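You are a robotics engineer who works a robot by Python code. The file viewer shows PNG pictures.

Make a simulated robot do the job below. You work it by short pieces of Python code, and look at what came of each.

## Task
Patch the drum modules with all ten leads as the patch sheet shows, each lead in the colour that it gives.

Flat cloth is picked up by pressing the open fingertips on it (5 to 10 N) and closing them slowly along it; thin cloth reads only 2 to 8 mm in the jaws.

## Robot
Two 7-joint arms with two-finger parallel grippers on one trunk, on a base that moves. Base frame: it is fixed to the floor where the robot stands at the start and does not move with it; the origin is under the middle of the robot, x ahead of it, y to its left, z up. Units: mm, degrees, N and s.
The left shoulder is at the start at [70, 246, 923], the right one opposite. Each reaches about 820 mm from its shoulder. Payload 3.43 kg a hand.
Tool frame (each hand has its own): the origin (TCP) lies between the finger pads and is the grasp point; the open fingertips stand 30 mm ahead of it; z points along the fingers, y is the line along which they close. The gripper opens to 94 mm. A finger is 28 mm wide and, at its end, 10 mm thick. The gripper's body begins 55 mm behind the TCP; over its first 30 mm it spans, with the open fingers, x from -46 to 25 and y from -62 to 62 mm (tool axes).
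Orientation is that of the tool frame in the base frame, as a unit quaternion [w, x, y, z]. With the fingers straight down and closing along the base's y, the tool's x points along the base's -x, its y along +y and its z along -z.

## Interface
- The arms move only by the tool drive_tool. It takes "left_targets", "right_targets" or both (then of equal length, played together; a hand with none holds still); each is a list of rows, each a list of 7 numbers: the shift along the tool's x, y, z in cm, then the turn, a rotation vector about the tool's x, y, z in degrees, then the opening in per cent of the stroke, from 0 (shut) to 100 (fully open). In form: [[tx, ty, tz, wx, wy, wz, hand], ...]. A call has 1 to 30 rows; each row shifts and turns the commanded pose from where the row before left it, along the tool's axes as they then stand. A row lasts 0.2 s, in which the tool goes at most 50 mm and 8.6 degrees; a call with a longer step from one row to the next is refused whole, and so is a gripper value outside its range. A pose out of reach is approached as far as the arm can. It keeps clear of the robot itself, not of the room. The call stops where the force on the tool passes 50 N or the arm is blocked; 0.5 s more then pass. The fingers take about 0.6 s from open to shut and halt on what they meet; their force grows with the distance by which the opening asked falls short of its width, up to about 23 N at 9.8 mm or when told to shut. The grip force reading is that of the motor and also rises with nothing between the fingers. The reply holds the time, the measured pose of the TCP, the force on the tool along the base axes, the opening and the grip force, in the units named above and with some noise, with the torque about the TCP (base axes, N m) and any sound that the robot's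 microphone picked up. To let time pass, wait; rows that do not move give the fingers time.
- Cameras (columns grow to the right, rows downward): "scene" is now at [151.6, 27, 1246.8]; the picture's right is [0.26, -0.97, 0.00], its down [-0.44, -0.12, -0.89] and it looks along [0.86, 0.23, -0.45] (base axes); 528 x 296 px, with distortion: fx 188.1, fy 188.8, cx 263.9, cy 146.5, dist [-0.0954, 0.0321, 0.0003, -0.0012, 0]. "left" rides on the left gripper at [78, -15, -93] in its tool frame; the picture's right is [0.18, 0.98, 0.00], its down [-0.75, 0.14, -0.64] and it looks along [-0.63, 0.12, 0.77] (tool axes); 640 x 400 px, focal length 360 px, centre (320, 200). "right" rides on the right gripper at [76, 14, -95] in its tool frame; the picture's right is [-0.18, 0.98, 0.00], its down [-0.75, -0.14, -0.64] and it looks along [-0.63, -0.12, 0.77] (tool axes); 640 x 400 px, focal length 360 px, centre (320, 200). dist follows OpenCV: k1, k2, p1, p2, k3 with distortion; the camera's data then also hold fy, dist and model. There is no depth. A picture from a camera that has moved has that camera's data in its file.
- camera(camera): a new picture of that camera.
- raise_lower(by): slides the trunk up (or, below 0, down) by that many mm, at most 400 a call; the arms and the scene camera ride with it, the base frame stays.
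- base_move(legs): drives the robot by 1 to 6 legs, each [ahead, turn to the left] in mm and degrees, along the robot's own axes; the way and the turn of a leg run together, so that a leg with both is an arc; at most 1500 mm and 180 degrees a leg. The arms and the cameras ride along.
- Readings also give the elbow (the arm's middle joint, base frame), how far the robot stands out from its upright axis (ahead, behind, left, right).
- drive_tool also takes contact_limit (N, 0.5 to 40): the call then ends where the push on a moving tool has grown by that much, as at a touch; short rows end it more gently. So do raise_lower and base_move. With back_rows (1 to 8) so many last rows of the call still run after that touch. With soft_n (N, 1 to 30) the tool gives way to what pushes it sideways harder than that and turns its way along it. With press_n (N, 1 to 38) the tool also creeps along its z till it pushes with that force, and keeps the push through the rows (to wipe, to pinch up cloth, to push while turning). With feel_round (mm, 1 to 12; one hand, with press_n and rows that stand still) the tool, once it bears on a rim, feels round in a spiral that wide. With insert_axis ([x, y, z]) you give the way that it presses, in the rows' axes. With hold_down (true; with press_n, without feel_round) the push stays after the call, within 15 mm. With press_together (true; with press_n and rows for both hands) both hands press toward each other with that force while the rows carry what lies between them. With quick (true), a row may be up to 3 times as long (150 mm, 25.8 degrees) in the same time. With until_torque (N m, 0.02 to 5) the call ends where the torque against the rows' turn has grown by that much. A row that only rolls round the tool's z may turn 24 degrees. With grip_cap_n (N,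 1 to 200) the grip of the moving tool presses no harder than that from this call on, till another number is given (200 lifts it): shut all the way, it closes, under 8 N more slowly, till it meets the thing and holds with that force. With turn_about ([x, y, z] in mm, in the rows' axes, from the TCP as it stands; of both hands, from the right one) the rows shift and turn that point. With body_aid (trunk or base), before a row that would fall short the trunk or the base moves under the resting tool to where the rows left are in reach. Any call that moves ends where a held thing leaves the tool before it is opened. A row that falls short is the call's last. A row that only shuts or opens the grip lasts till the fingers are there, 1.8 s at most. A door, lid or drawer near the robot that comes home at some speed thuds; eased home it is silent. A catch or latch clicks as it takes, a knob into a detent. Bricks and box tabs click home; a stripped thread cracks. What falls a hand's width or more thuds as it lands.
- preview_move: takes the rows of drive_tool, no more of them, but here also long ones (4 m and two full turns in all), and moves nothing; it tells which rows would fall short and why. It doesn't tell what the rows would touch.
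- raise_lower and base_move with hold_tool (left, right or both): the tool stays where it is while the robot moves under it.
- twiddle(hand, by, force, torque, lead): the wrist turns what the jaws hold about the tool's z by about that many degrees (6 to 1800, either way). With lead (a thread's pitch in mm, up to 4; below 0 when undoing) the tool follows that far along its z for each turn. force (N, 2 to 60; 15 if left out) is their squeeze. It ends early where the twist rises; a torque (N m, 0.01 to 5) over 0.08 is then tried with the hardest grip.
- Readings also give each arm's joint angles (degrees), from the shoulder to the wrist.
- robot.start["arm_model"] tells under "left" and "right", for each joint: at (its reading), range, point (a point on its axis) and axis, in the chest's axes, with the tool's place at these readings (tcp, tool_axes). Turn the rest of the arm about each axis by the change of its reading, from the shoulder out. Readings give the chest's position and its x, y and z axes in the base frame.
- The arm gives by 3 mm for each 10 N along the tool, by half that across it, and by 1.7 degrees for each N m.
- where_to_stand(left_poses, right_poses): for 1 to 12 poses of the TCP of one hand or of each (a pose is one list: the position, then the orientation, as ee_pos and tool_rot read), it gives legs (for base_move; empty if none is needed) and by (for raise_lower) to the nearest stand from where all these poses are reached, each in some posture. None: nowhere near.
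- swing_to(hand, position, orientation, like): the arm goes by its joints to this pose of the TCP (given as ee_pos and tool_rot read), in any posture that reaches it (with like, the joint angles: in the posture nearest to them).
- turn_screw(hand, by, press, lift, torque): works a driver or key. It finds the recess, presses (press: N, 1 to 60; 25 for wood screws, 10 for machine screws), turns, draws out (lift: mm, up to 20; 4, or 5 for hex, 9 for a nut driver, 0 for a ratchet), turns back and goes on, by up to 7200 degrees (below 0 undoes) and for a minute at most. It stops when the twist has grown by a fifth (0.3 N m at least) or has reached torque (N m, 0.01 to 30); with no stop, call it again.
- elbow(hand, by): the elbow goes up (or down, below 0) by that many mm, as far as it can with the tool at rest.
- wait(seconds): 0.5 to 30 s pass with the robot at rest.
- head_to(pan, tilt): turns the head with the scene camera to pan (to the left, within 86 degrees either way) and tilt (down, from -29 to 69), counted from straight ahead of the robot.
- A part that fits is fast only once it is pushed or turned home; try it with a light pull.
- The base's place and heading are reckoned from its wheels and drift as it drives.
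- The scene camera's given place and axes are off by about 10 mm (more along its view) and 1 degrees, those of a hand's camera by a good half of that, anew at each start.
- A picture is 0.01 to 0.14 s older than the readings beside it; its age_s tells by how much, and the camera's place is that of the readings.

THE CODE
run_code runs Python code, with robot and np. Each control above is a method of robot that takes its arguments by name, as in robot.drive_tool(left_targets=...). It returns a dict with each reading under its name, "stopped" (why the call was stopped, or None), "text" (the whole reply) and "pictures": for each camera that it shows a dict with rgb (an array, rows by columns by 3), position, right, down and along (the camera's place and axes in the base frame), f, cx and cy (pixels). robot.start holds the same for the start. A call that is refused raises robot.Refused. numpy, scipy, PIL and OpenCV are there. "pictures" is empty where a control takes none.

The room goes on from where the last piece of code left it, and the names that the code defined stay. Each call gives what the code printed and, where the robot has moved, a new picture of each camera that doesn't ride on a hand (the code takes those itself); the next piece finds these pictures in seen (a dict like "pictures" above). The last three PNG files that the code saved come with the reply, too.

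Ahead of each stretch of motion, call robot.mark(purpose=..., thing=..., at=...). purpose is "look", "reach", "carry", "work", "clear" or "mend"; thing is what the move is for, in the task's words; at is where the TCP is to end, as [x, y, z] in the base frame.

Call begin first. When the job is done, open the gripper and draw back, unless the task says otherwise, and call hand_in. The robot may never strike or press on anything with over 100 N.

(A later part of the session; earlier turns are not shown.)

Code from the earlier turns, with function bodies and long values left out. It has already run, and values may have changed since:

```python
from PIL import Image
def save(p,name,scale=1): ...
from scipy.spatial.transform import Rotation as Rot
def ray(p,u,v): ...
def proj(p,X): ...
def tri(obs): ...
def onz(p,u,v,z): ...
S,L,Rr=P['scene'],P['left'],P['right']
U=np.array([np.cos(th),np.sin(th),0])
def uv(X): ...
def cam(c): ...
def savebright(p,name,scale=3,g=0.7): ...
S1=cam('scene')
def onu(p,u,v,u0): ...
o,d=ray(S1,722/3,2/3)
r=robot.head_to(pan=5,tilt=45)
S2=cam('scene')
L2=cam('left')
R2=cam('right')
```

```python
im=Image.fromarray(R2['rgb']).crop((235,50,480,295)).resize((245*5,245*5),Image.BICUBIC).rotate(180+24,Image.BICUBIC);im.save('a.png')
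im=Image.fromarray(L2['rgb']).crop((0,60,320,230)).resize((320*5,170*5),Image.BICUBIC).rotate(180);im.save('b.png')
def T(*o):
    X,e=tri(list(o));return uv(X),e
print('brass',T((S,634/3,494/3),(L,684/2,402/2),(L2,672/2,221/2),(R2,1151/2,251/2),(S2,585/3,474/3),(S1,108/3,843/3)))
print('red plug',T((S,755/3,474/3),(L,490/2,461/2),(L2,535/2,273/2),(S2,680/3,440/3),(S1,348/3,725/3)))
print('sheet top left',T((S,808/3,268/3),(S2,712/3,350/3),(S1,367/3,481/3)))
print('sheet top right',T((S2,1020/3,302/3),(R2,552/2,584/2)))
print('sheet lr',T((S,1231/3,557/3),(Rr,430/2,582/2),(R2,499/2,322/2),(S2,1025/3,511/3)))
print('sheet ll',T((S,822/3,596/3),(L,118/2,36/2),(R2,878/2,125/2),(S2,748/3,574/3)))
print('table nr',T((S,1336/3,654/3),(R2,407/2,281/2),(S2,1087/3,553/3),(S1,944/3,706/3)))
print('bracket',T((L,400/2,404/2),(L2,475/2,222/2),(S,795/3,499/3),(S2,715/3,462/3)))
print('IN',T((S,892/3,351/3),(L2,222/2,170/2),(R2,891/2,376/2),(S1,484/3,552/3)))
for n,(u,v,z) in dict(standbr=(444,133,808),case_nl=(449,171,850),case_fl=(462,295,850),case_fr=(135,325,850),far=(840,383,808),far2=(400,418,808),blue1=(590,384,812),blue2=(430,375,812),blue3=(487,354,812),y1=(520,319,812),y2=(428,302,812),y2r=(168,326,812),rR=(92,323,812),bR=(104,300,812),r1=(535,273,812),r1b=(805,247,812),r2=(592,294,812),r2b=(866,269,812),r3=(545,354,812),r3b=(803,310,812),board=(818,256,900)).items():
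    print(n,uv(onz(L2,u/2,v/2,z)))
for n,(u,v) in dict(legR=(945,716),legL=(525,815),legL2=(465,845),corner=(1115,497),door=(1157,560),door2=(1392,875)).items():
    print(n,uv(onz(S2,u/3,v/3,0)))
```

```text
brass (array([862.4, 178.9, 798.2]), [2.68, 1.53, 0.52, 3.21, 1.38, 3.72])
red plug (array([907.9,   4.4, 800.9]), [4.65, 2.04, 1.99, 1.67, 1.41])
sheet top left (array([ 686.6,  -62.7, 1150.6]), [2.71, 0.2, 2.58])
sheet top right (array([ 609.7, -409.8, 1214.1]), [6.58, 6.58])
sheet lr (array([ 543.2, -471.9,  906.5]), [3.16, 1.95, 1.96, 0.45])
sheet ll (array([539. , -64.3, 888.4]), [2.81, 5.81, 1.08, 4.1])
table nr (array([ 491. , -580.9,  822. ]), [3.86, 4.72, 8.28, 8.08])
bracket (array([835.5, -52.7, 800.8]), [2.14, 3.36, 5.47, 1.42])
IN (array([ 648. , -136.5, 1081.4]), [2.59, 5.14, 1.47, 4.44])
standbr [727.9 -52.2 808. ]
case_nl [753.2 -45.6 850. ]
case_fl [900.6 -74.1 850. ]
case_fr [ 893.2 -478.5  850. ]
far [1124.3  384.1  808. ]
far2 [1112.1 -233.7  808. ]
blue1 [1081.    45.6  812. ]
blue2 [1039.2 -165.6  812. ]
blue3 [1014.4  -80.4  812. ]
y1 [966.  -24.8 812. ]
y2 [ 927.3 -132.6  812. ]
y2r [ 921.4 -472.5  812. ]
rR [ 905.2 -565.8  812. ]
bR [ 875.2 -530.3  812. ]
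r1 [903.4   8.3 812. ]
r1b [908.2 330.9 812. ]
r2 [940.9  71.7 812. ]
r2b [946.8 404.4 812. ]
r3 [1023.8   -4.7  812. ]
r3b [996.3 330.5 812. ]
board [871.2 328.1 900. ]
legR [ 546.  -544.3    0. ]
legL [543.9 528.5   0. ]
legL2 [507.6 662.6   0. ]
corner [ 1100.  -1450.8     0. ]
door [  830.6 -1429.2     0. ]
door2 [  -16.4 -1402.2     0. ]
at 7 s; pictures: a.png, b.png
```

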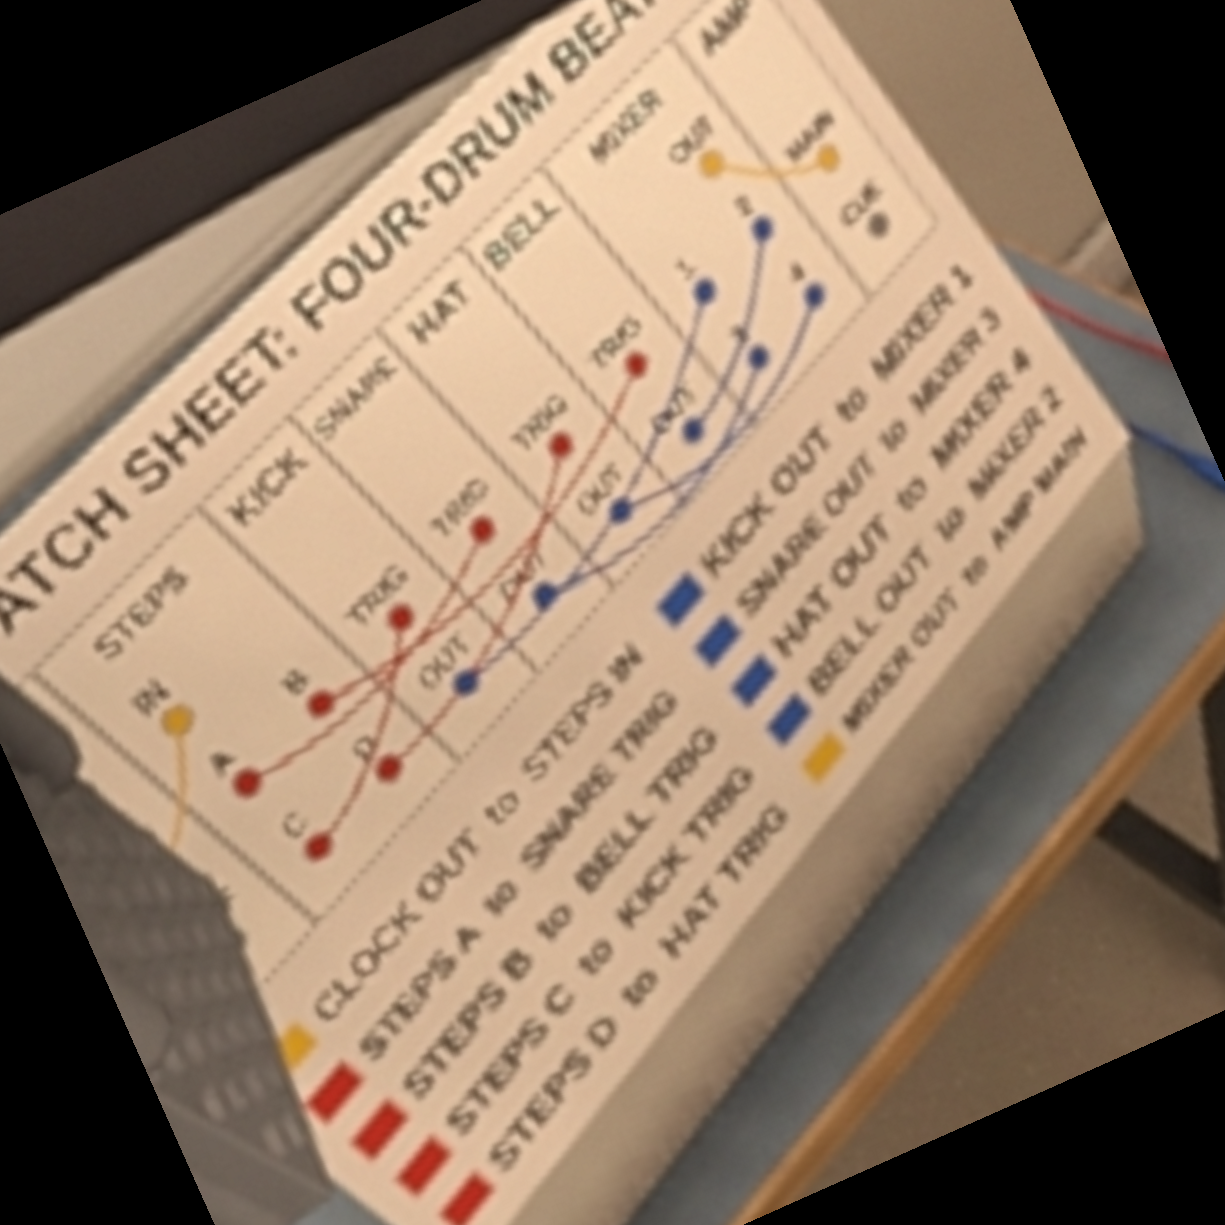

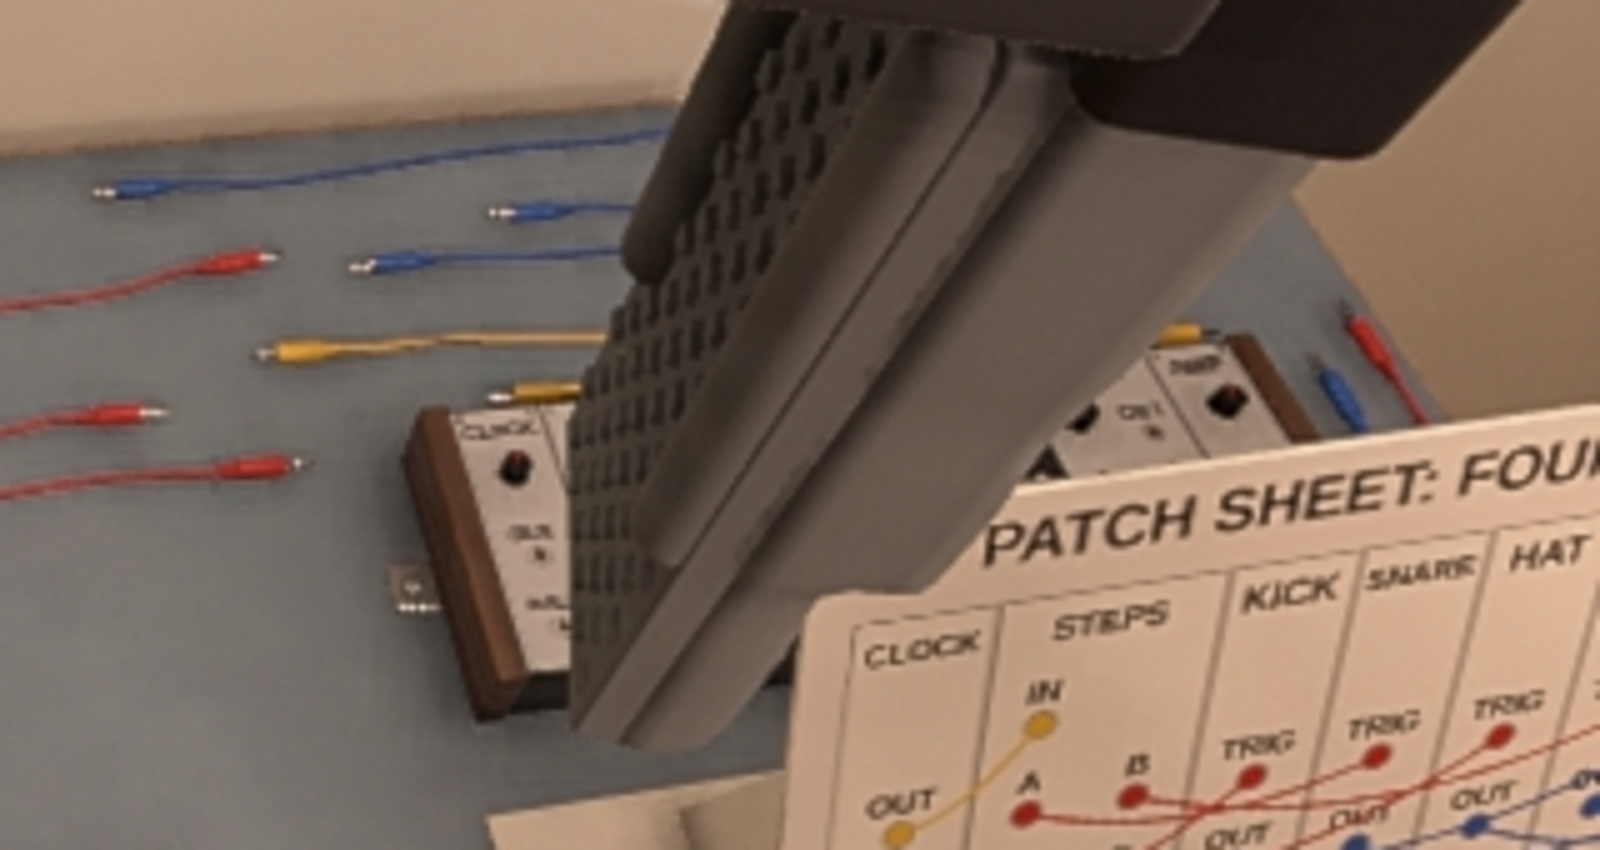

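```python
robot.mark(purpose='look',thing='room between base and table')
r=robot.head_to(pan=15,tilt=69)
S3=cam('scene');savebright(S3,'a.png',3,0.6)
print({k:v for k,v in S3.items() if k!='rgb'})
```

```text
{'position': array([ 109.7,   15.9, 1512.3]), 'right': array([ 0.3, -1. ,  0. ]), 'down': array([-0.9, -0.2, -0.4]), 'along': array([ 0.4,  0.1, -0.9]), 'f': 188.1, 'cx': 263.9, 'cy': 146.5, 'fy': 188.8, 'dist': array([-0.1,  0. ,  0. , -0. ,  0. ]), 'model': 'radial', 'age_s': 0.105}
at 9 s; pictures: scene, a.png
```

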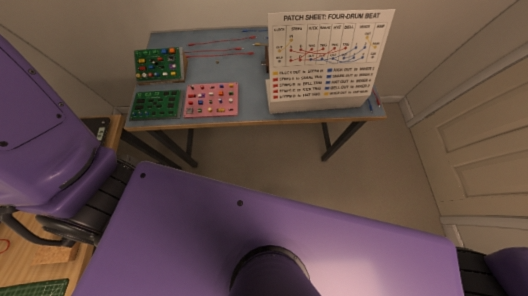

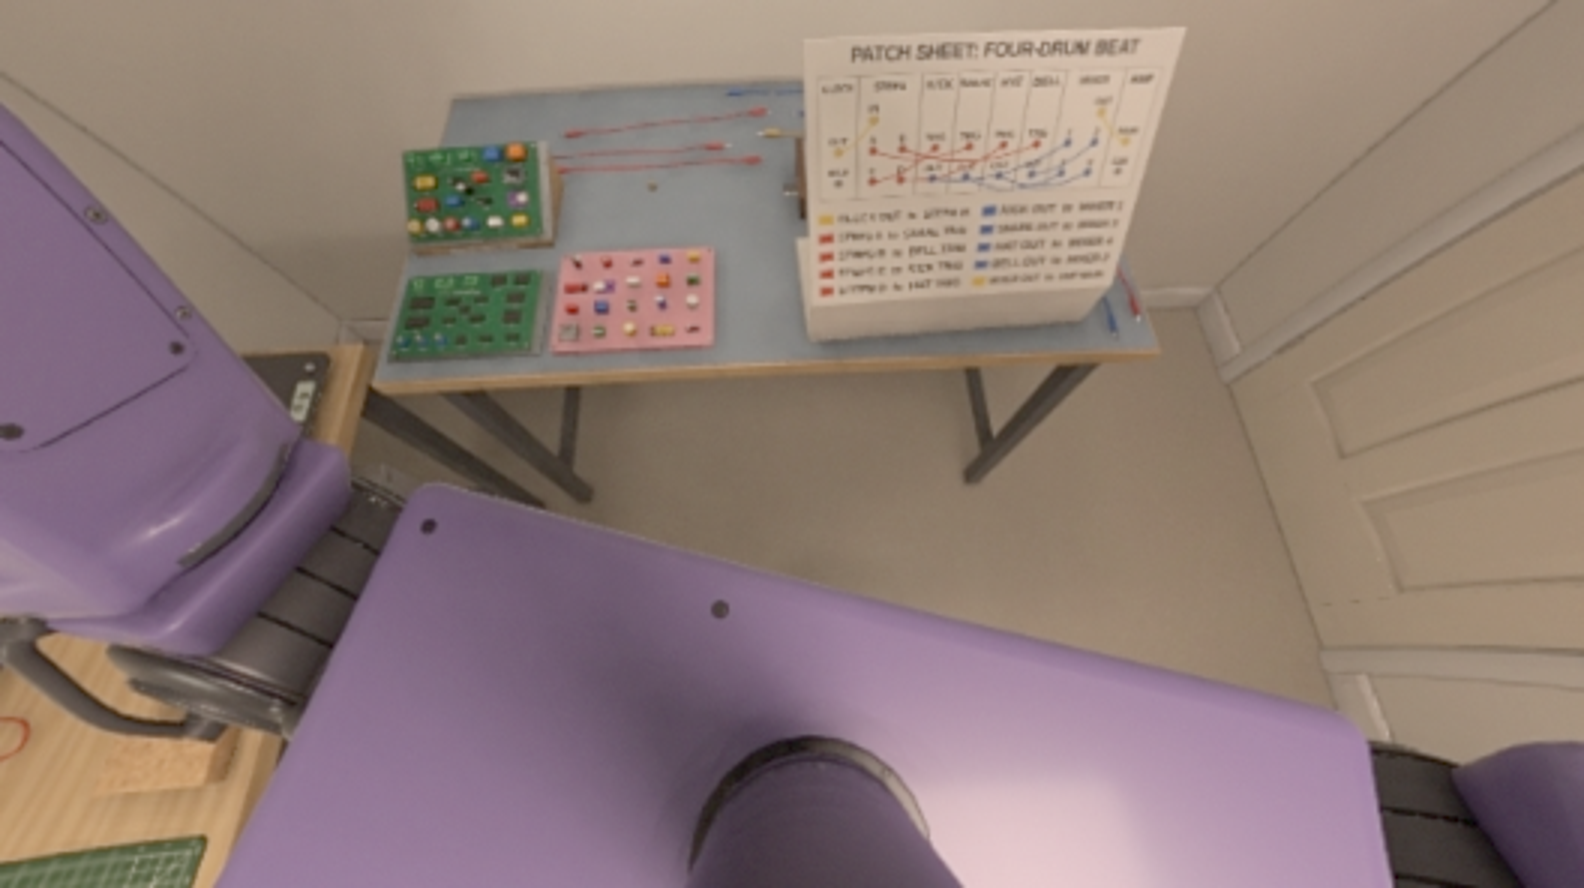

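```python
for z in [1300,1320,1340]:
    print(z,onz(S3,430/3,485/3,z),onz(S3,1350/3,715/3,z),onz(S3,812/3,737/3,z))
print('side bench',uv(onz(S3,363/3,345/3,797)),uv(onz(S3,230/3,880/3,797)))
AM=robot.start['arm_model']
class Arm:
    def __init__(s,h):
        m=AM[h];s.h=h
        s.at=np.radians(m['at']);s.rng=np.radians(m['range']);s.p=np.array(m['point'],float);s.a=np.array(m['axis'],float)
        s.a/=np.linalg.norm(s.a,axis=1)[:,None]
        s.tcp=np.array(m['tcp'],float);s.R0=Rot.from_matrix(np.array(m['tool_axes']).T).as_matrix()
        s.K=[np.array([[0,-a[2],a[1]],[a[2],0,-a[0]],[-a[1],a[0],0]]) for a in s.a]
        s.K2=[k@k for k in s.K]
    def fk(s,q):
        R=np.eye(3);t=np.zeros(3);pts=[];ax=[]
        for i in range(7):
            pts.append(R@s.p[i]+t);ax.append(R@s.a[i])
            d=q[i]-s.at[i];Ri=np.eye(3)+np.sin(d)*s.K[i]+(1-np.cos(d))*s.K2[i]
            t=t+R@(s.p[i]-Ri@s.p[i]);R=R@Ri
        return R@s.tcp+t,R@s.R0,np.array(pts),np.array(ax)
ARM={h:Arm(h) for h in ['left','right']}
for h in ARM:
    x,R,pts,ax=ARM[h].fk(np.zeros(7));print(h,x,'\n',pts,'\n',np.round(ax,2).tolist(),np.round(R,2).tolist())
    print(np.linalg.norm(pts[3]-pts[1]),np.linalg.norm(pts[5]-pts[3]))
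def q2R(q): return Rot.from_quat([q[1],q[2],q[3],q[0]]).as_matrix()
def R2q(R):
    q=Rot.from_matrix(R).as_quat();return [float(q[3]),float(q[0]),float(q[1]),float(q[2])]
# finger outline in tool frame (left)
st=robot.start
Rt=q2R(st['left_tool_rot']);tt=np.array(st['left_ee_pos'])
def tool_ray(p,u,v,Rt,tt):
    o,d=ray(p,u,v);return Rt.T@(o-tt),Rt.T@d
for n,(u,v,y) in dict(a=(411,168,-47),b=(412,288,-47),c=(395,165,-47),d=(388,350,-47),e=(895,260,47),f=(846,362,47),g=(866,425,47)).items():
    o,d=tool_ray(L,u/2,v/2,Rt,tt);print(n,o+d*(y-o[1])/d[1])
a=np.clip((L2['rgb']/255.)**0.7*255,0,255).astype(np.uint8)
Image.fromarray(a).crop((90,60,240,240)).resize((900,1080),Image.BICUBIC).save('a.png')
Image.fromarray(a).crop((400,110,560,290)).resize((960,1080),Image.BICUBIC).save('b.png')
Image.fromarray(L['rgb']).crop((220,215,320,255)).resize((1400,560),Image.BICUBIC).save('c.png')
```

```text
1300 [ 133.1  173.7 1300. ] [ 138.9 -185.6 1300. ] [  86.4    2.4 1300. ]
1320 [ 130.9  158.8 1320. ] [ 136.2 -166.6 1320. ] [  88.6    3.7 1320. ]
1340 [ 128.7  143.9 1340. ] [ 133.4 -147.6 1340. ] [  90.8    5.  1340. ]
side bench [574.2 617.6 797. ] [-99.3 608.  797. ]
left [  70.   246.2 -813.9] 
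 [[  69.9  177.     0.1]
 [  69.9  246.2    0.1]
 [  69.9  246.3  -86.7]
 [  40.3  246.2 -289.4]
 [  70.   246.2 -396.5]
 [  70.   246.2 -623.9]
 [  70.   246.2 -678.9]] 
 [[0.0, -1.0, 0.0], [1.0, 0.0, 0.0], [-0.0, 0.0, 1.0], [0.0, 1.0, -0.0], [-0.0, 0.0, 1.0], [-0.0, -0.87, 0.5], [-0.0, 0.0, 1.0]] [[-1.0, -0.0, 0.0], [-0.0, 1.0, -0.0], [-0.0, -0.0, -1.0]]
291.0529827322327 335.81434804458286
right [  70.2 -246.4 -814. ] 
 [[  69.9 -177.1    0.1]
 [  69.9 -246.3    0.1]
 [  70.  -246.3  -86.8]
 [  40.3 -246.3 -289.4]
 [  70.  -246.4 -396.5]
 [  70.1 -246.4 -624. ]
 [  70.1 -246.3 -679. ]] 
 [[0.0, -1.0, 0.0], [-1.0, 0.0, -0.0], [0.0, 0.0, -1.0], [0.0, 1.0, 0.0], [0.0, -0.0, -1.0], [0.0, -0.87, -0.5], [0.0, -0.0, -1.0]] [[-1.0, 0.0, 0.0], [0.0, 1.0, -0.0], [-0.0, -0.0, -1.0]]
291.0482497288763 335.8402785404995
a [ 14.8 -47.   42.3]
b [-12.  -47.   41.4]
c [ 20. -47.  31.]
d [-14.4 -47.   21.7]
e [19.7 47.  28.8]
f [-5.6 47.  29.4]
g [-6.4 47.  10.2]
at 9 s; pictures: a.png, b.png, c.png
```

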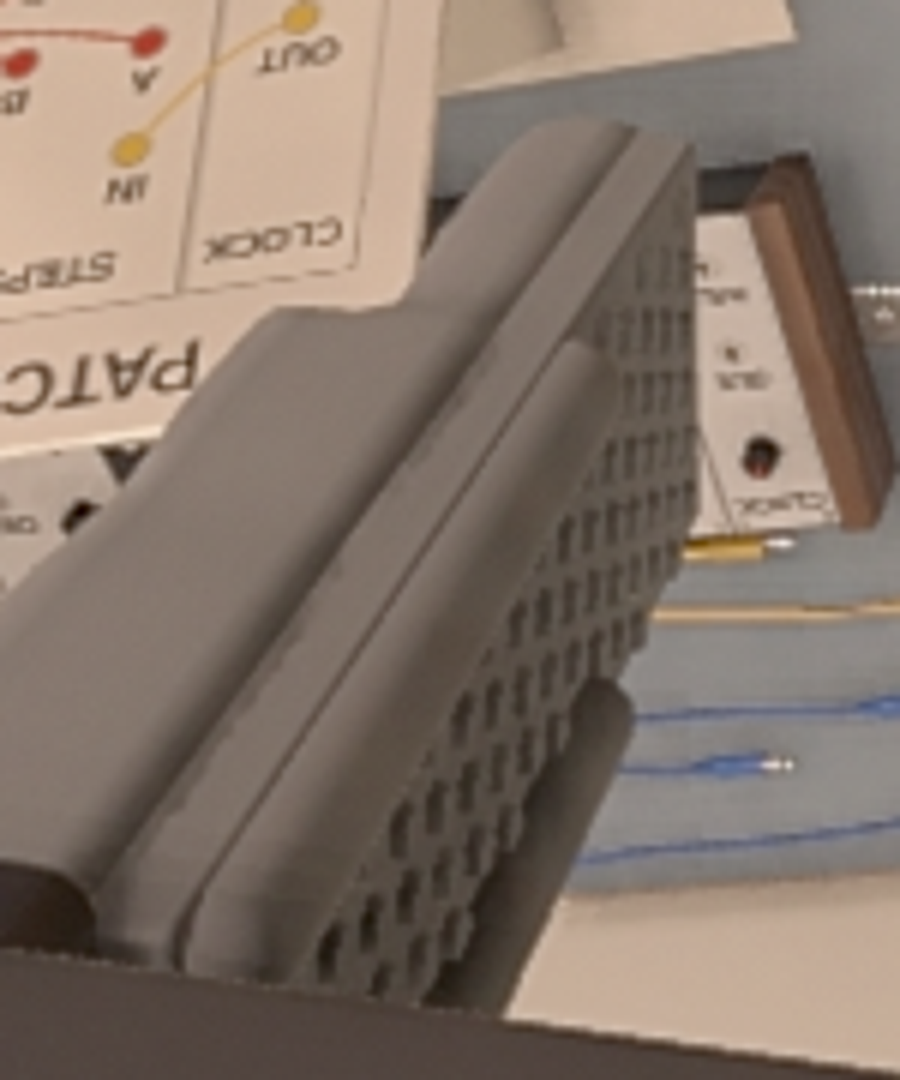

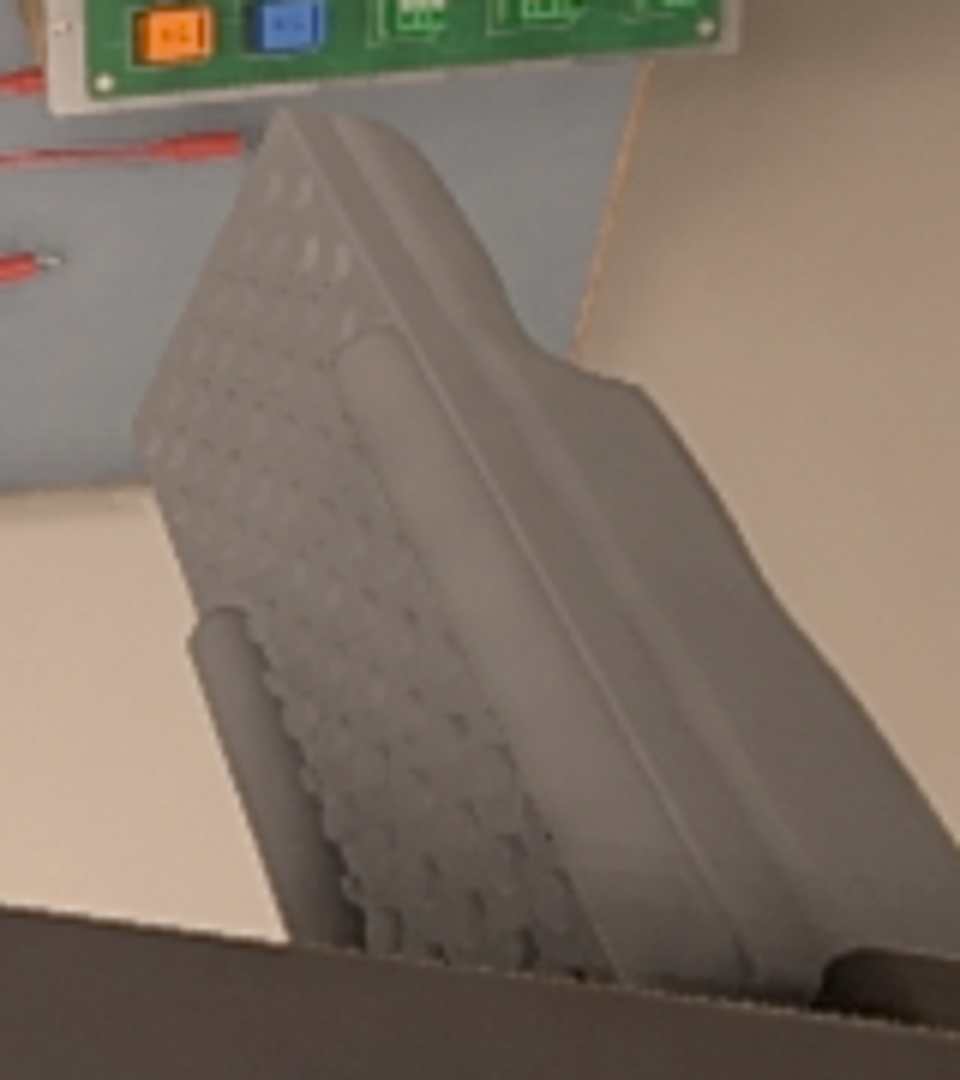

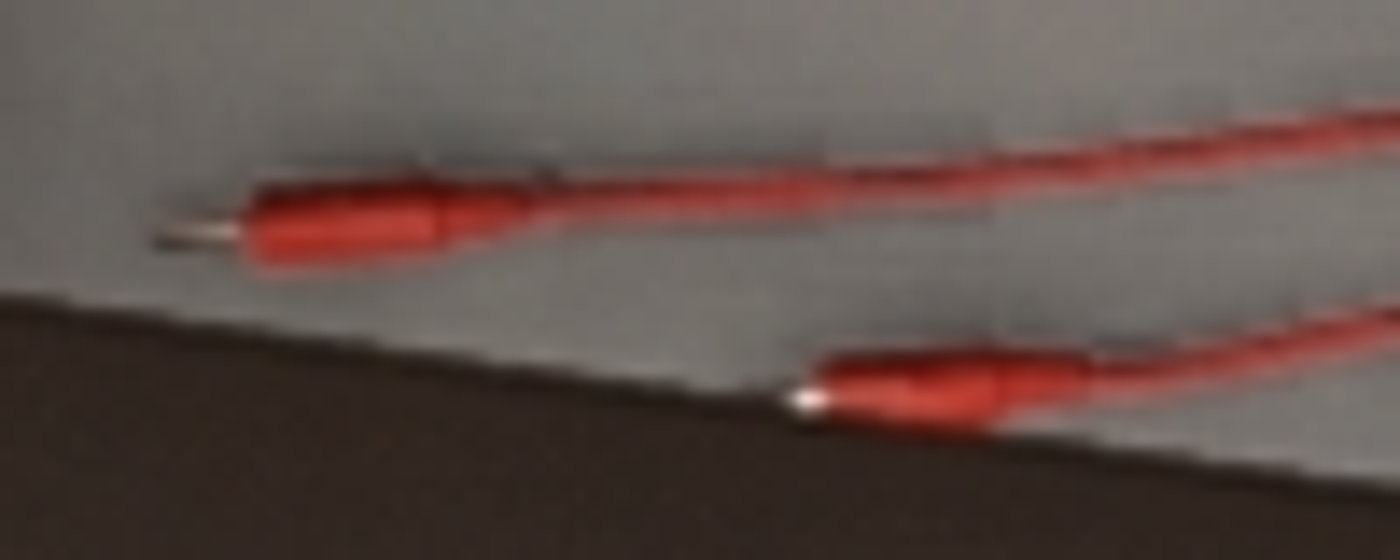

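```python
lib='''
import numpy as np
from scipy.spatial.transform import Rotation as Rot
def rotm(a,t):
    t=np.asarray(t,float);a=np.asarray(a,float)
    K=np.array([[0,-a[2],a[1]],[a[2],0,-a[0]],[-a[1],a[0],0]])
    return np.eye(3)+np.sin(t)[...,None,None]*K+(1-np.cos(t))[...,None,None]*(K@K)
def wrap(a): return (a+np.pi)%(2*np.pi)-np.pi
def sub1(a,p,q):
    pp=p-(p@a)[...,None]*a;qq=q-(q@a)[...,None]*a
    return np.arctan2(np.cross(pp,qq)@a,(pp*qq).sum(-1))
def three(a1,a2,a3,R,sg):
    # R = rot(a1,t1) rot(a2,t2) rot(a3,t3)
    q=R@a3;c=a1@a2
    al=(c*(a2@a3)-q@a1)/(c*c-1);be=(c*(q@a1)-a2@a3)/(c*c-1)
    n=np.cross(a1,a2)
    g2=(1-al**2-be**2-2*al*be*c)/(n@n)
    ok=g2>=0
    z=al[:,None]*a1+be[:,None]*a2+sg*np.sqrt(np.maximum(g2,0))[:,None]*n
    t2=sub1(a2,np.broadcast_to(a3,z.shape),z);t1=sub1(a1,z,q)
    R3=np.swapaxes(rotm(a1,t1)@rotm(a2,t2),1,2)@R
    x=np.cross(a3,a2);x/=np.linalg.norm(x)
    t3=sub1(a3,np.broadcast_to(x,z.shape),R3@x)
    return t1,t2,t3,ok
class IK:
    def __init__(s,arm):
        s.arm=arm;x,R,p,a=arm.fk(np.zeros(7));s.a=a;s.S=p[1];s.E=p[3]-p[1];s.W=p[5]-p[1];s.R0=R;s.d=np.linalg.norm(x-p[5]);s.rng=arm.rng
        s.t=np.radians(np.linspace(0,150,601))
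        Wq=s.E+rotm(a[3],s.t)@(s.W-s.E);s.D=np.linalg.norm(Wq,axis=1);s.i0=int(np.argmax(s.D))
    def solve(s,x,R,sw):
        # chest frame; sw: swivel from elbow-up (rad). returns q(n,7), elbow(n,3), sw(n), wrist
        w=x-s.d*R[:,2]-s.S;D=np.linalg.norm(w)
        if D>s.D[s.i0] or D<s.D[-1]: return None
        q4=np.interp(-D,-s.D[s.i0:],s.t[s.i0:])
        R4=rotm(s.a[3],q4);W=s.E+R4@(s.W-s.E)
        e1=W/np.linalg.norm(W);e2=s.E-(s.E@e1)*e1;e2/=np.linalg.norm(e2);B=np.stack([e1,e2,np.cross(e1,e2)],1)
        f1=w/D;up=np.array([0,0,1.]);f2=up-(up@f1)*f1;f2/=np.linalg.norm(f2);F=np.stack([f1,f2,np.cross(f1,f2)],1)
        Ru=rotm(f1,sw)@(F@B.T)
        El=Ru@s.E+s.S
        Rw=np.swapaxes(Ru@R4,1,2)@(R@s.R0.T)
        out=[]
        for g in (1,-1):
            t1,t2,t3,ok=three(s.a[0],s.a[1],s.a[2],Ru,g)
            for g2 in (1,-1):
                t5,t6,t7,ok2=three(s.a[4],s.a[5],s.a[6],Rw,g2)
                q=np.stack([t1,t2,t3,np.full_like(t1,q4),t5,t6,t7],1)
                m=np.minimum(q-s.rng[:,0],s.rng[:,1]-q).min(1)
                k=ok&ok2&(m>0)
                out.append((q[k],El[k],sw[k],m[k]))
        return [np.concatenate([o[i] for o in out]) for i in range(4)]+[w+s.S]
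'''
open('lib1.py','w').write(lib);exec(lib)
IKS={h:IK(ARM[h]) for h in ARM}
for h in ARM:
    q=np.radians(robot.start[h+'_joint angles']);x,R,pts,ax=ARM[h].fk(q)
    Q,El,sw,m,w=IKS[h].solve(x,R,np.radians(np.arange(-180,180,1.)))
    i=np.argmin(np.abs(Q-q).sum(1));print(h,np.degrees(Q[i]),np.degrees(q),El[i],np.degrees(sw[i]),len(Q))
r=robot.preview_move(left_targets=[[0,0,0,0,0,-170,100]]);print(r['text'])
r=robot.preview_move(left_targets=[[0,0,0,0,0,170,100]]);print(r['text']);print(r.keys())
```

```text
left [ 162.     6.3   -7.7   48.7   56.1 -147.6   49.1] [ 162.     6.2   -7.9   48.7   56.2 -147.6   49. ] [186.5 281.8 264.4] -5.0 190
right [ 156.8   25.    72.5   85.5   22.2 -139.1  114.3] [ 156.4   25.1   73.1   85.5   94.9  139.5 -172.3] [ 186.  -343.   248.9] 49.0 43
left hand would fall short: row 1 (row 1: joint 7 at its end (1 is at the shoulder); short by 1.0 mm and 36.0 degrees; another posture of the arm reaches the last pose; with body_aid the robot looks for a place from which the rows are in reach)
every row is in reach
dict_keys(['stopped', 'text', 'every row is in reach', 'pictures'])
at 9 s; pictures: scene
```

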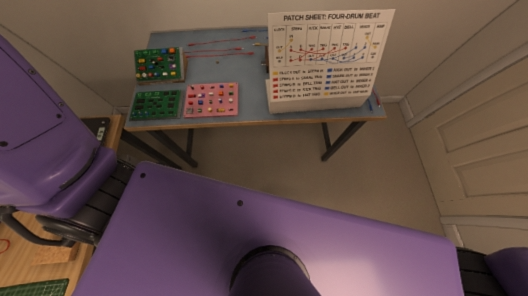

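```python
lib2='''
ZT=797.
def sd_box(P,lo,hi):
    lo=np.array(lo,float);hi=np.array(hi,float)
    d=np.maximum(lo-P,P-hi)
    return np.linalg.norm(np.maximum(d,0),axis=-1)+np.minimum(d.max(-1),0)
def sd_prism(P,poly,v0,v1):
    poly=np.array(poly,float);X=P[...,[0,2]]
    d=np.full(P.shape[:-1],1e9);ins=np.ones(P.shape[:-1],bool)
    for i in range(len(poly)):
        a=poly[i];b=poly[(i+1)%len(poly)];e=b-a;w=X-a
        t=np.clip(w@e/(e@e),0,1);d=np.minimum(d,np.linalg.norm(w-t[...,None]*e,axis=-1))
        ins&=(e[0]*w[...,1]-e[1]*w[...,0])<=0
    d=np.where(ins,-d,d);dv=np.maximum(v0-P[...,1],P[...,1]-v1)
    return np.hypot(np.maximum(d,0),np.maximum(dv,0))+np.minimum(np.maximum(d,dv),0)
ENV=dict(table=((495,-600,760),(1125,570,ZT)),wall=((1125,-2000,0),(1300,2000,2500)),box=((540,-478,ZT),(730,-55,888)),
  case=((762,-492,ZT),(903,-60,845)),knobs=((850,-470,ZT),(890,-80,862)),slope=((720,325,ZT),(890,570,900)),pink=((520,70,ZT),(715,570,830)),lamp=((780,-700,1660),(1125,700,1800)))
SHEET=[[(540,888),(687,1152),(697,1148),(730,888)],-478,-55]
def sd_all(P):
    d={k:sd_box(P,*v) for k,v in ENV.items()}
    d['sheet']=sd_prism(P,*SHEET)
    return d
def sd_env(P): return np.min(list(sd_all(P).values()),0)
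def hand_spheres(h):
    s=[];sy=-1 if h=='left' else 1
    for y in (-54,-18,18,54):
        for x in (-38,17):
            for z in (-63,-85): s.append((x,y,z,8))
    for y in (-35,0,35):
        for x in (-36,15): s.append((x,y,-105,10))
    s+= [(86,sy*16,-103,24),(55,sy*10,-115,18),(0,0,-135,45),(0,0,-190,62)]
    return np.array(s,float)
HS={h:hand_spheres(h) for h in ('left','right')}
def Rz(a): return rotm(np.array([0,0,1.]),np.radians(a))
def arm_clear(Sh,El,W):
    t=np.linspace(0,1,7)[:,None,None]
    P=np.concatenate([Sh+(El-Sh)*t,El+(W-El)*t[1:]]);r=np.concatenate([np.linspace(70,60,7),[60,52,48,46,48,55]])[:,None]
    return (sd_env(P)-r).min(0)
SW=np.radians(np.arange(-120,121,6.))
def evalpose(h,x,R,base,zc,sw=SW):
    # table frame; base=(u,v,psi)
    Rb=Rz(base[2]);o=np.array([base[0],base[1],zc])
    s=IKS[h].solve(Rb.T@(x-o),Rb.T@R,sw)
    if s is None or len(s[0])==0: return None
    Q,El,sw,m,w=s
    c=arm_clear(Rb@IKS[h].S+o,El@Rb.T+o,Rb@w+o)
    return Q,np.degrees(sw),np.degrees(m),c,El@Rb.T+o
def hand_clear(h,x,R):
    s=HS[h];return (sd_env(s[:,:3]@R.T+x)-s[:,3]).min()
def pickR(az,beta,roll=0,up=True):
    # az: direction of the plug tip (deg in u,v); beta: lean from vertical; camera on the upper side if up
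    a=np.array([np.cos(np.radians(az)),np.sin(np.radians(az)),0]);n=np.array([0,0,1.]);b=np.radians(beta)
    z=a*np.sin(b)-n*np.cos(b);x=a*np.cos(b)+n*np.sin(b)
    if not up: x=-x
    R=np.stack([x,np.cross(z,x),z],1)
    return rotm(a,np.radians(roll))@R
def insR(az,beta,up=True):
    # az: side on which the hand lies
    n=np.array([np.cos(np.radians(az)),np.sin(np.radians(az)),0]);a=np.array([0,0,-1.]);b=np.radians(beta)
    z=a*np.sin(b)-n*np.cos(b);x=a*np.cos(b)+n*np.sin(b)
    if not up: x=-x
    return np.stack([x,np.cross(z,x),z],1)
'''
open('lib2.py','w').write(lib2);exec(lib2)
def tcp_from_plug(sh,a,n,beta,a0=-18):
    b=np.radians(beta);z=a*np.sin(b)-n*np.cos(b);x=a*np.cos(b)+n*np.sin(b)
    A=sh+a*a0-n*4.5
    return A+14*x-30*z
def best(h,x,R,base,zc):
    e=evalpose(h,x,R,base,zc)
    if e is None: return '   --    '
    Q,sw,m,c,El=e;sc=np.minimum(c,m*3);i=np.argmax(sc)
    return '%4d/%2d/%d'%(c[i],m[i],sw[i])
ez=np.array([0,0,1.])
def dirv(az): return np.array([np.cos(np.radians(az)),np.sin(np.radians(az)),0])
plugs=dict(r1R=(908,-8,-90),r2R=(946,58,-90),r3R=(1030,-18,-90),r3L=(1002,345,90),y1L=(972,-12,90),y2L=(932,-122,90),b3L=(1020,-70,90),b2L=(1045,-155,90),b1L=(1088,58,90),y1R=(975,-370,-90),b3R=(1020,-430,-90),b2R=(1045,-510,-90),rRf=(915,-570,0),rRn=(545,-580,180))
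jacks=dict(clock=(830,-98),IN=(870,-140),C=(790,-140),hat=(790,-300),M4=(790,-420),main=(830,-455))
for h,base,zc in [('left',(380,-150,0),1255),('left',(380,-200,-30),1255),('left',(380,-150,-60),1255),('left',(380,-250,-60),1255),('left',(380,-100,-90),1255),('right',(380,-100,0),1255),('right',(380,-50,30),1255),('right',(380,-100,60),1255)]:
    print(h,base,zc)
    print('  ',' '.join(k+':'+best(h,tcp_from_plug(np.array([u,v,ZT+5]),dirv(az),ez,55),pickR(az,55),base,zc).strip() for k,(u,v,az) in plugs.items()))
    print('  ',' '.join(k+':'+best(h,tcp_from_plug(np.array([u,v,847]),-ez,dirv(0),55),insR(0,55),base,zc).strip() for k,(u,v) in jacks.items()))
print({k:round(hand_clear('left',tcp_from_plug(np.array([u,v,ZT+5]),dirv(az),ez,55),pickR(az,55))) for k,(u,v,az) in plugs.items()})
```

```text
left (380, -150, 0) 1255
   r1R:83/33/-102 r2R:46/18/-114 r3R:-- r3L:-- y1L:-- y2L:-- b3L:-- b2L:-- b1L:-- y1R:-- b3R:-- b2R:-- rRf:-- rRn:--
   clock:81/30/-84 IN:-- C:67/27/-72 hat:-- M4:-- main:--
left (380, -200, -30) 1255
   r1R:83/57/-42 r2R:46/21/-48 r3R:40/16/-78 r3L:68/28/-66 y1L:27/32/-6 y2L:20/14/0 b3L:-1/25/0 b2L:-- b1L:-22/19/-18 y1R:29/35/-6 b3R:3/27/0 b2R:-- rRf:-- rRn:--
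   clock:72/28/-18 IN:64/23/-6 C:73/29/-18 hat:65/24/-12 M4:41/14/-18 main:--
left (380, -150, -60) 1255
   r1R:38/25/-24 r2R:33/27/-24 r3R:26/50/-6 r3L:32/46/-12 y1L:36/53/6 y2L:29/57/-42 b3L:33/55/6 b2L:21/51/-12 b1L:-18/ 4/-72 y1R:36/46/0 b3R:34/44/6 b2R:25/56/-18 rRf:-18/30/-66 rRn:-16/22/-42
   clock:48/16/-18 IN:48/25/-24 C:48/20/-24 hat:48/37/-24 M4:48/38/-12 main:45/27/12
left (380, -250, -60) 1255
   r1R:25/34/0 r2R:-- r3R:-- r3L:13/11/6 y1L:37/49/0 y2L:29/46/-42 b3L:35/62/0 b2L:25/59/-42 b1L:-18/ 7/-48 y1R:37/50/0 b3R:35/58/0 b2R:25/69/-42 rRf:10/35/-42 rRn:20/35/-42
   clock:48/31/-36 IN:48/33/-29 C:48/16/29 hat:48/28/-29 M4:48/40/-24 main:48/33/-12
left (380, -100, -90) 1255
   r1R:27/ 9/6 r2R:-5/ 8/18 r3R:0/ 4/24 r3L:17/18/6 y1L:37/23/0 y2L:29/14/-29 b3L:35/58/0 b2L:25/57/-36 b1L:-18/ 6/-84 y1R:37/45/0 b3R:35/51/0 b2R:25/11/-36 rRf:5/64/-48 rRn:14/66/-48
   clock:49/18/-18 IN:49/23/-24 C:49/18/-24 hat:49/19/24 M4:49/33/-18 main:49/27/0
right (380, -100, 0) 1255
   r1R:-- r2R:-- r3R:-- r3L:-- y1L:-- y2L:2/18/0 b3L:-- b2L:-- b1L:-- y1R:-- b3R:-- b2R:-- rRf:37/18/18 rRn:47/55/24
   clock:11/ 3/18 IN:-- C:47/16/29 hat:71/24/12 M4:65/24/12 main:54/23/6
right (380, -50, 30) 1255
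   r1R:-45/10/29 r2R:-- r3R:-- r3L:-- y1L:37/49/0 y2L:29/41/-29 b3L:26/56/0 b2L:10/48/-6 b1L:-18/23/0 y1R:36/46/0 b3R:26/54/0 b2R:13/51/0 rRf:18/26/36 rRn:21/20/48
   clock:67/26/12 IN:63/25/12 C:71/28/18 hat:74/32/18 M4:74/30/12 main:66/36/12
right (380, -100, 60) 1255
   r1R:29/32/0 r2R:1/35/18 r3R:6/33/6 r3L:20/45/6 y1L:37/50/0 y2L:29/37/-42 b3L:34/61/0 b2L:25/45/-36 b1L:-18/ 4/-59 y1R:37/50/0 b3R:35/62/0 b2R:25/67/-42 rRf:4/ 3/-54 rRn:13/38/-48
   clock:48/20/12 IN:48/19/12 C:48/19/12 hat:48/20/-29 M4:48/20/-6 main:48/21/-6
{'r1R': 26, 'r2R': 26, 'r3R': 26, 'r3L': 26, 'y1L': 7, 'y2L': -22, 'b3L': 26, 'b2L': 18, 'b1L': -25, 'y1R': 10, 'b3R': 26, 'b2R': 18, 'rRf': 16, 'rRn': 26}
at 9 s; pictures: none, as the robot has not moved
```

```python
lib3='''
from scipy.spatial.transform import Slerp
ST=dict(r=None)
def upd(r):
    if 'left_ee_pos' in r: ST['r']=r
    return r
def pose(h):
    r=ST['r'];return np.array(r[h+'_ee_pos'],float),q2R(r[h+'_tool_rot'])
def cam(c):
    r=robot.camera(camera=c);p=dict(r['pictures'][c]);upd(r)
    if c!='scene':
        p['tt'],p['Rt']=pose(c);p['w']=ST['r'][c+'_width']
    p['c']=c;p['odo']=list(ST['r']['robot x, y, heading'])
    return p
def path(x0,R0,wps,vmax=40.,wmax=7.5,ease=True,blend=0.):
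    # poses along waypoints [(x,R),...] with eased ends; returns list of (x,R,s)
    X=[x0]+[np.array(w[0],float) for w in wps];Rs=[R0]+[w[1] for w in wps]
    L=[max(np.linalg.norm(X[i+1]-X[i])/vmax,np.degrees(Rot.from_matrix(Rs[i].T@Rs[i+1]).magnitude())/wmax,1e-6) for i in range(len(wps))]
    c=np.concatenate([[0],np.cumsum(L)]);tot=c[-1]
    sl=Slerp(c,Rot.from_matrix(np.array(Rs)));X=np.array(X)
    if ease and tot>1.2:
        n=int(np.ceil(tot+1.0));w=np.ones(n);w[0]=w[-1]=0.5
    else:
        n=max(1,int(np.ceil(tot)));w=np.ones(n)
    s=np.minimum(np.cumsum(w)/w.sum()*tot,tot)
    return [(np.array([np.interp(t,c,X[:,k]) for k in range(3)]),sl(t).as_matrix(),t/tot) for t in s]
def rows_of(x0,R0,ps,g0,g1):
    rows=[];x,R=x0,R0
    for X,Rn,s in ps:
        t=R.T@(X-x)/10;w=np.degrees(Rot.from_matrix(R.T@Rn).as_rotvec())
        rows.append([float(a) for a in (*t,*w,g0+(g1-g0)*min(1,s*1.6))]);x,R=X,Rn
    return rows
G=dict(left=100.,right=100.)
def brief(r,h):
    print(h,'t',r['clock'],'pos',np.round(r[h+'_ee_pos'],1),'F',r[h+'_force'],'w',r[h+'_width'],'gf',r[h+'_finger_force'],'q',r[h+'_joint angles'],'el',r[h+'_elbow'],'stop',r['stopped'])
    ex=[l for l in r['text'].split('\\n') if not any(l.startswith(k) for k in ('clock','left_','right_','trunk travel','robot x','stands out','chest ','head pan'))]
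    if ex: print('   ',ex)
def move(h,wps,g=None,vmax=40.,wmax=7.5,ease=True,quiet=False,**kw):
    x0,R0=pose(h)
    g1=G[h] if g is None else g
    rows=rows_of(x0,R0,path(x0,R0,wps,vmax,wmax,ease),G[h],g1);G[h]=g1
    for i in range(0,len(rows),30):
        r=upd(robot.drive_tool(**{h+'_targets':rows[i:i+30]},**kw))
        if r['stopped']: break
    if not quiet: brief(r,h)
    return r
'''
open('lib3.py','w').write(lib3);exec(lib3)
r=robot.camera(camera='left');print(r.keys(),r['text'])
```

```text
dict_keys(['stopped', 'text', 'taken', 'pictures']) taken
at 9 s; pictures: none, as the robot has not moved
```

```python
upd(robot.wait(seconds=0.5));print(ST['r']['left_tool_rot'],ST['r']['left_ee_pos'])
robot.mark(purpose='look',thing='room between trunk and table',at=[479,340,1420])
x,R=pose('left')
r=move('left',[(np.array([479,340,1420.]),Rz(-135)@R)])
L3=cam('left');savebright(L3,'a.png',2,0.6)
```

```text
[0.0, 0.0, 1.0, 0.0] [479.4, 340.0, 1482.0]
left t 13.3 pos [ 478.8  341.2 1421.8] F [0.0, -0.7, 0.3] w 94.1 gf 0.0 q [161.5, 33.4, 33.4, 67.7, 13.3, -139.6, -68.2] el [172.9, 393.2, 1484.6] stop None
    ["left joints allow a turn about the tool's z of: [130.0, -290.0]"]
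at 13 s; pictures: scene, a.png
```

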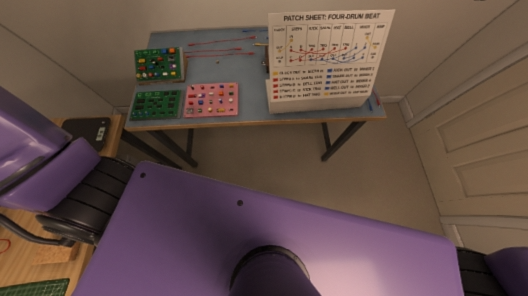

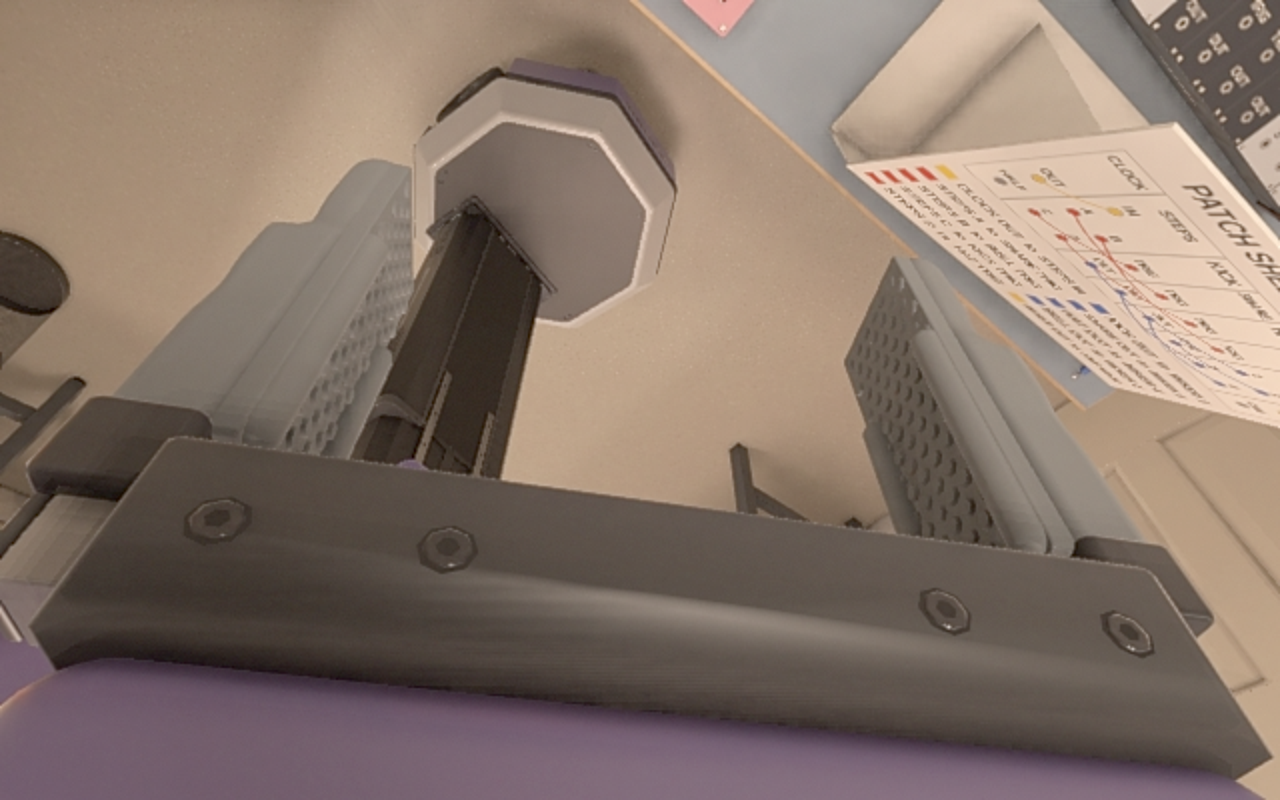

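```python
for z in [200,250,300]:
    print(z,[onz(L3,u/2,v/2,z) for u,v in [(475,203),(548,290),(432,228),(503,122),(598,135),(643,210),(637,283),(437,172)]])
for n,(u,v) in dict(e1=(440,400),e2=(500,460),chest=(410,463),e3=(385,395)).items():
    o,d=ray(L3,u/2,v/2);print(n,[o+d*(y-o[1])/d[1] for y in (100,0,-100)])
print('sheet top left',T((S,808/3,268/3),(S2,712/3,350/3),(L3,1175/2,122/2),(S3,805/3,40/3)))
print('sheet ll',T((S,822/3,596/3),(L,118/2,36/2),(R2,878/2,125/2),(L3,847/2,166/2)))
print('stand bl',T((S,822/3,658/3),(L,210/2,3/2),(L3,833/2,125/2),(R2,858/2,97/2)))
print('wedge',T((L3,1038/2,25/2),(L2,367/2,137/2)))
print('pink',T((L3,723/2,28/2),(Rr,1254/2,165/2),(R2,1016/2,24/2)))
print('table edge',uv(onz(L3,632/2,0,797)),uv(onz(L3,1086/2,408/2,797)))
o,d=ray(S3,1186/3,27/3);t=(1150-o[2])/d[2];print(uv(o+t*d))
o,d=ray(S2,1020/3,302/3);t=(1150-o[2])/d[2];print(uv(o+t*d))
Image.fromarray(L3['rgb']).crop((540,0,640,120)).resize((1000,1200),Image.BICUBIC).save('a.png')
```

```text
200 [array([-80.4,  91.6, 200. ]), array([ -87. , -140.1,  200. ]), array([-187.1,  100.8,  200. ]), array([ 67.4, 177.8, 200. ]), array([194.7,  62.4, 200. ]), array([ 180.2, -104.4,  200. ]), array([  77.8, -232.3,  200. ]), array([-97., 178., 200.])]
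250 [array([-57.4, 103.5, 250. ]), array([ -63.7, -119.4,  250. ]), array([-160. ,  112.4,  250. ]), array([ 84.8, 186.5, 250. ]), array([207.2,  75.4, 250. ]), array([193.3, -85. , 250. ]), array([  94.8, -208.1,  250. ]), array([-73.3, 186.6, 250. ])]
300 [array([-34.4, 115.4, 300. ]), array([-40.5, -98.6, 300. ]), array([-132.9,  123.9,  300. ]), array([102.2, 195.1, 300. ]), array([219.8,  88.5, 300. ]), array([206.4, -65.7, 300. ]), array([ 111.8, -183.8,  300. ]), array([-49.7, 195.3, 300. ])]
e1 [array([ 37. , 100. , 883.7]), array([-122.8,    0. ,  676.8]), array([-282.6, -100. ,  469.9])]
e2 [array([ 161.8,  100. , 1052.4]), array([ 42.8,   0. , 900.8]), array([ -76.1, -100. ,  749.1])]
chest [array([ 20.8, 100. , 976.3]), array([-144.3,   -0. ,  799.8]), array([-309.3, -100. ,  623.2])]
e3 [array([-91.6, 100. , 786.5]), array([-293.5,    0. ,  547.8]), array([-495.4, -100. ,  309.1])]
sheet top left (array([ 688.4,  -60.7, 1149.2]), [3.17, 2.07, 1.53, 3.33])
sheet ll (array([537.5, -65. , 889.9]), [2.16, 6.56, 1.11, 5.58])
stand bl (array([542.8, -65.3, 802.3]), [4.66, 7.58, 5.86, 3.14])
wedge (array([ 711.1, -120.9,  849.5]), [3.57, 3.57])
pink (array([542.3,  78.8, 818.1]), [4.27, 1.63, 2.74])
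table edge [509.9 149.8 797. ] [ 498.8 -609.5  797. ]
[ 701.8 -468.3 1150. ]
[ 708.  -477.8 1150. ]
at 13 s; pictures: a.png
```

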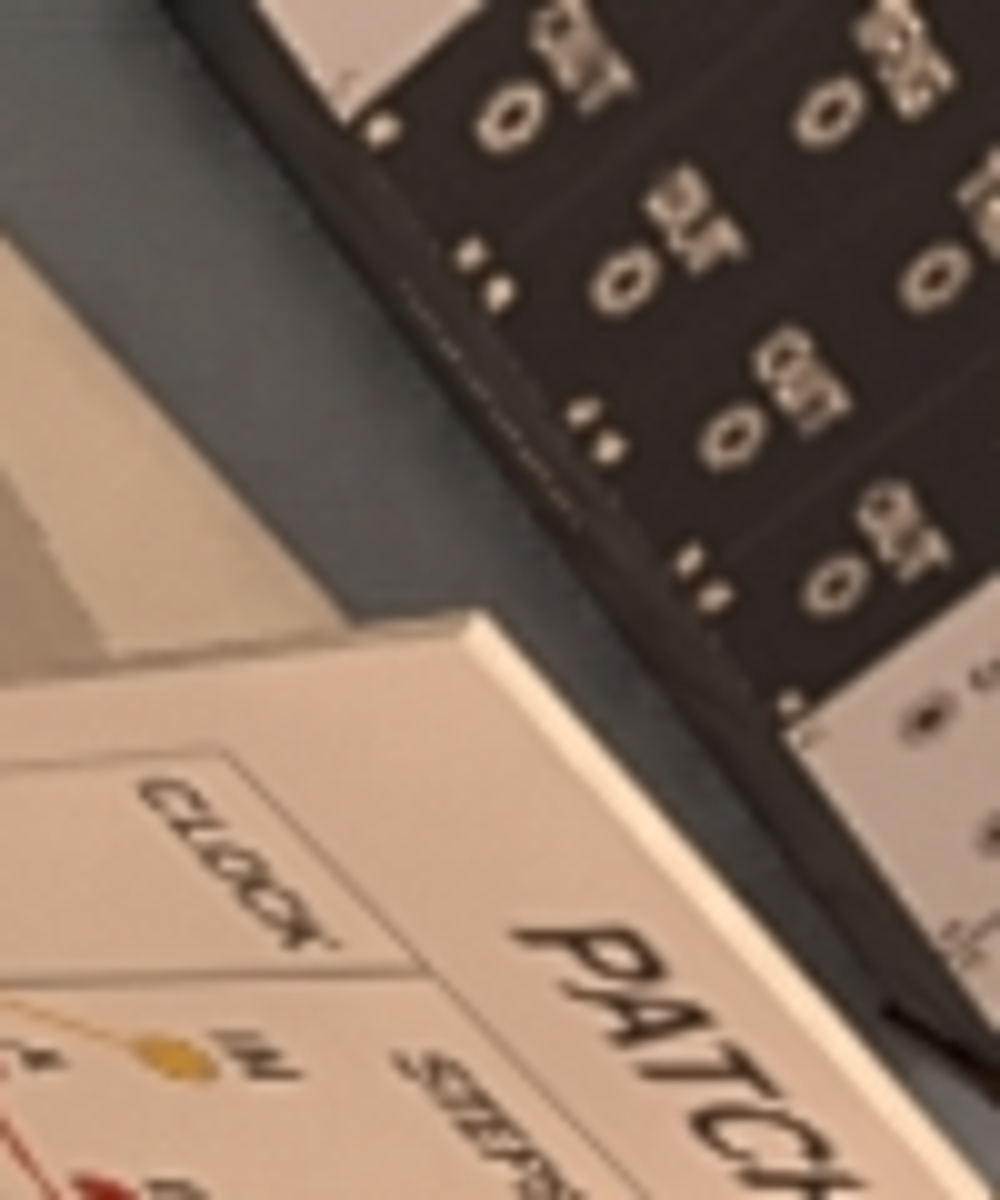

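```python
robot.mark(purpose='look',thing='room between chest and patch sheet',at=[440,330,1330])
r=move('left',[(np.array([440,330,1330.]),insR(42,60))])
L4=cam('left');savebright(L4,'a.png',2,0.6)
```

```text
left t 15.1 pos [ 440.5  327.3 1329.1] F [-0.6, 1.2, -0.1] w 94.1 gf 0.0 q [157.8, 41.5, 25.0, 78.0, 37.2, -145.0, -64.8] el [179.4, 429.7, 1451.5] stop None
    ["left joints allow a turn about the tool's z of: [130.0, -280.0]"]
at 15 s; pictures: scene, a.png
```

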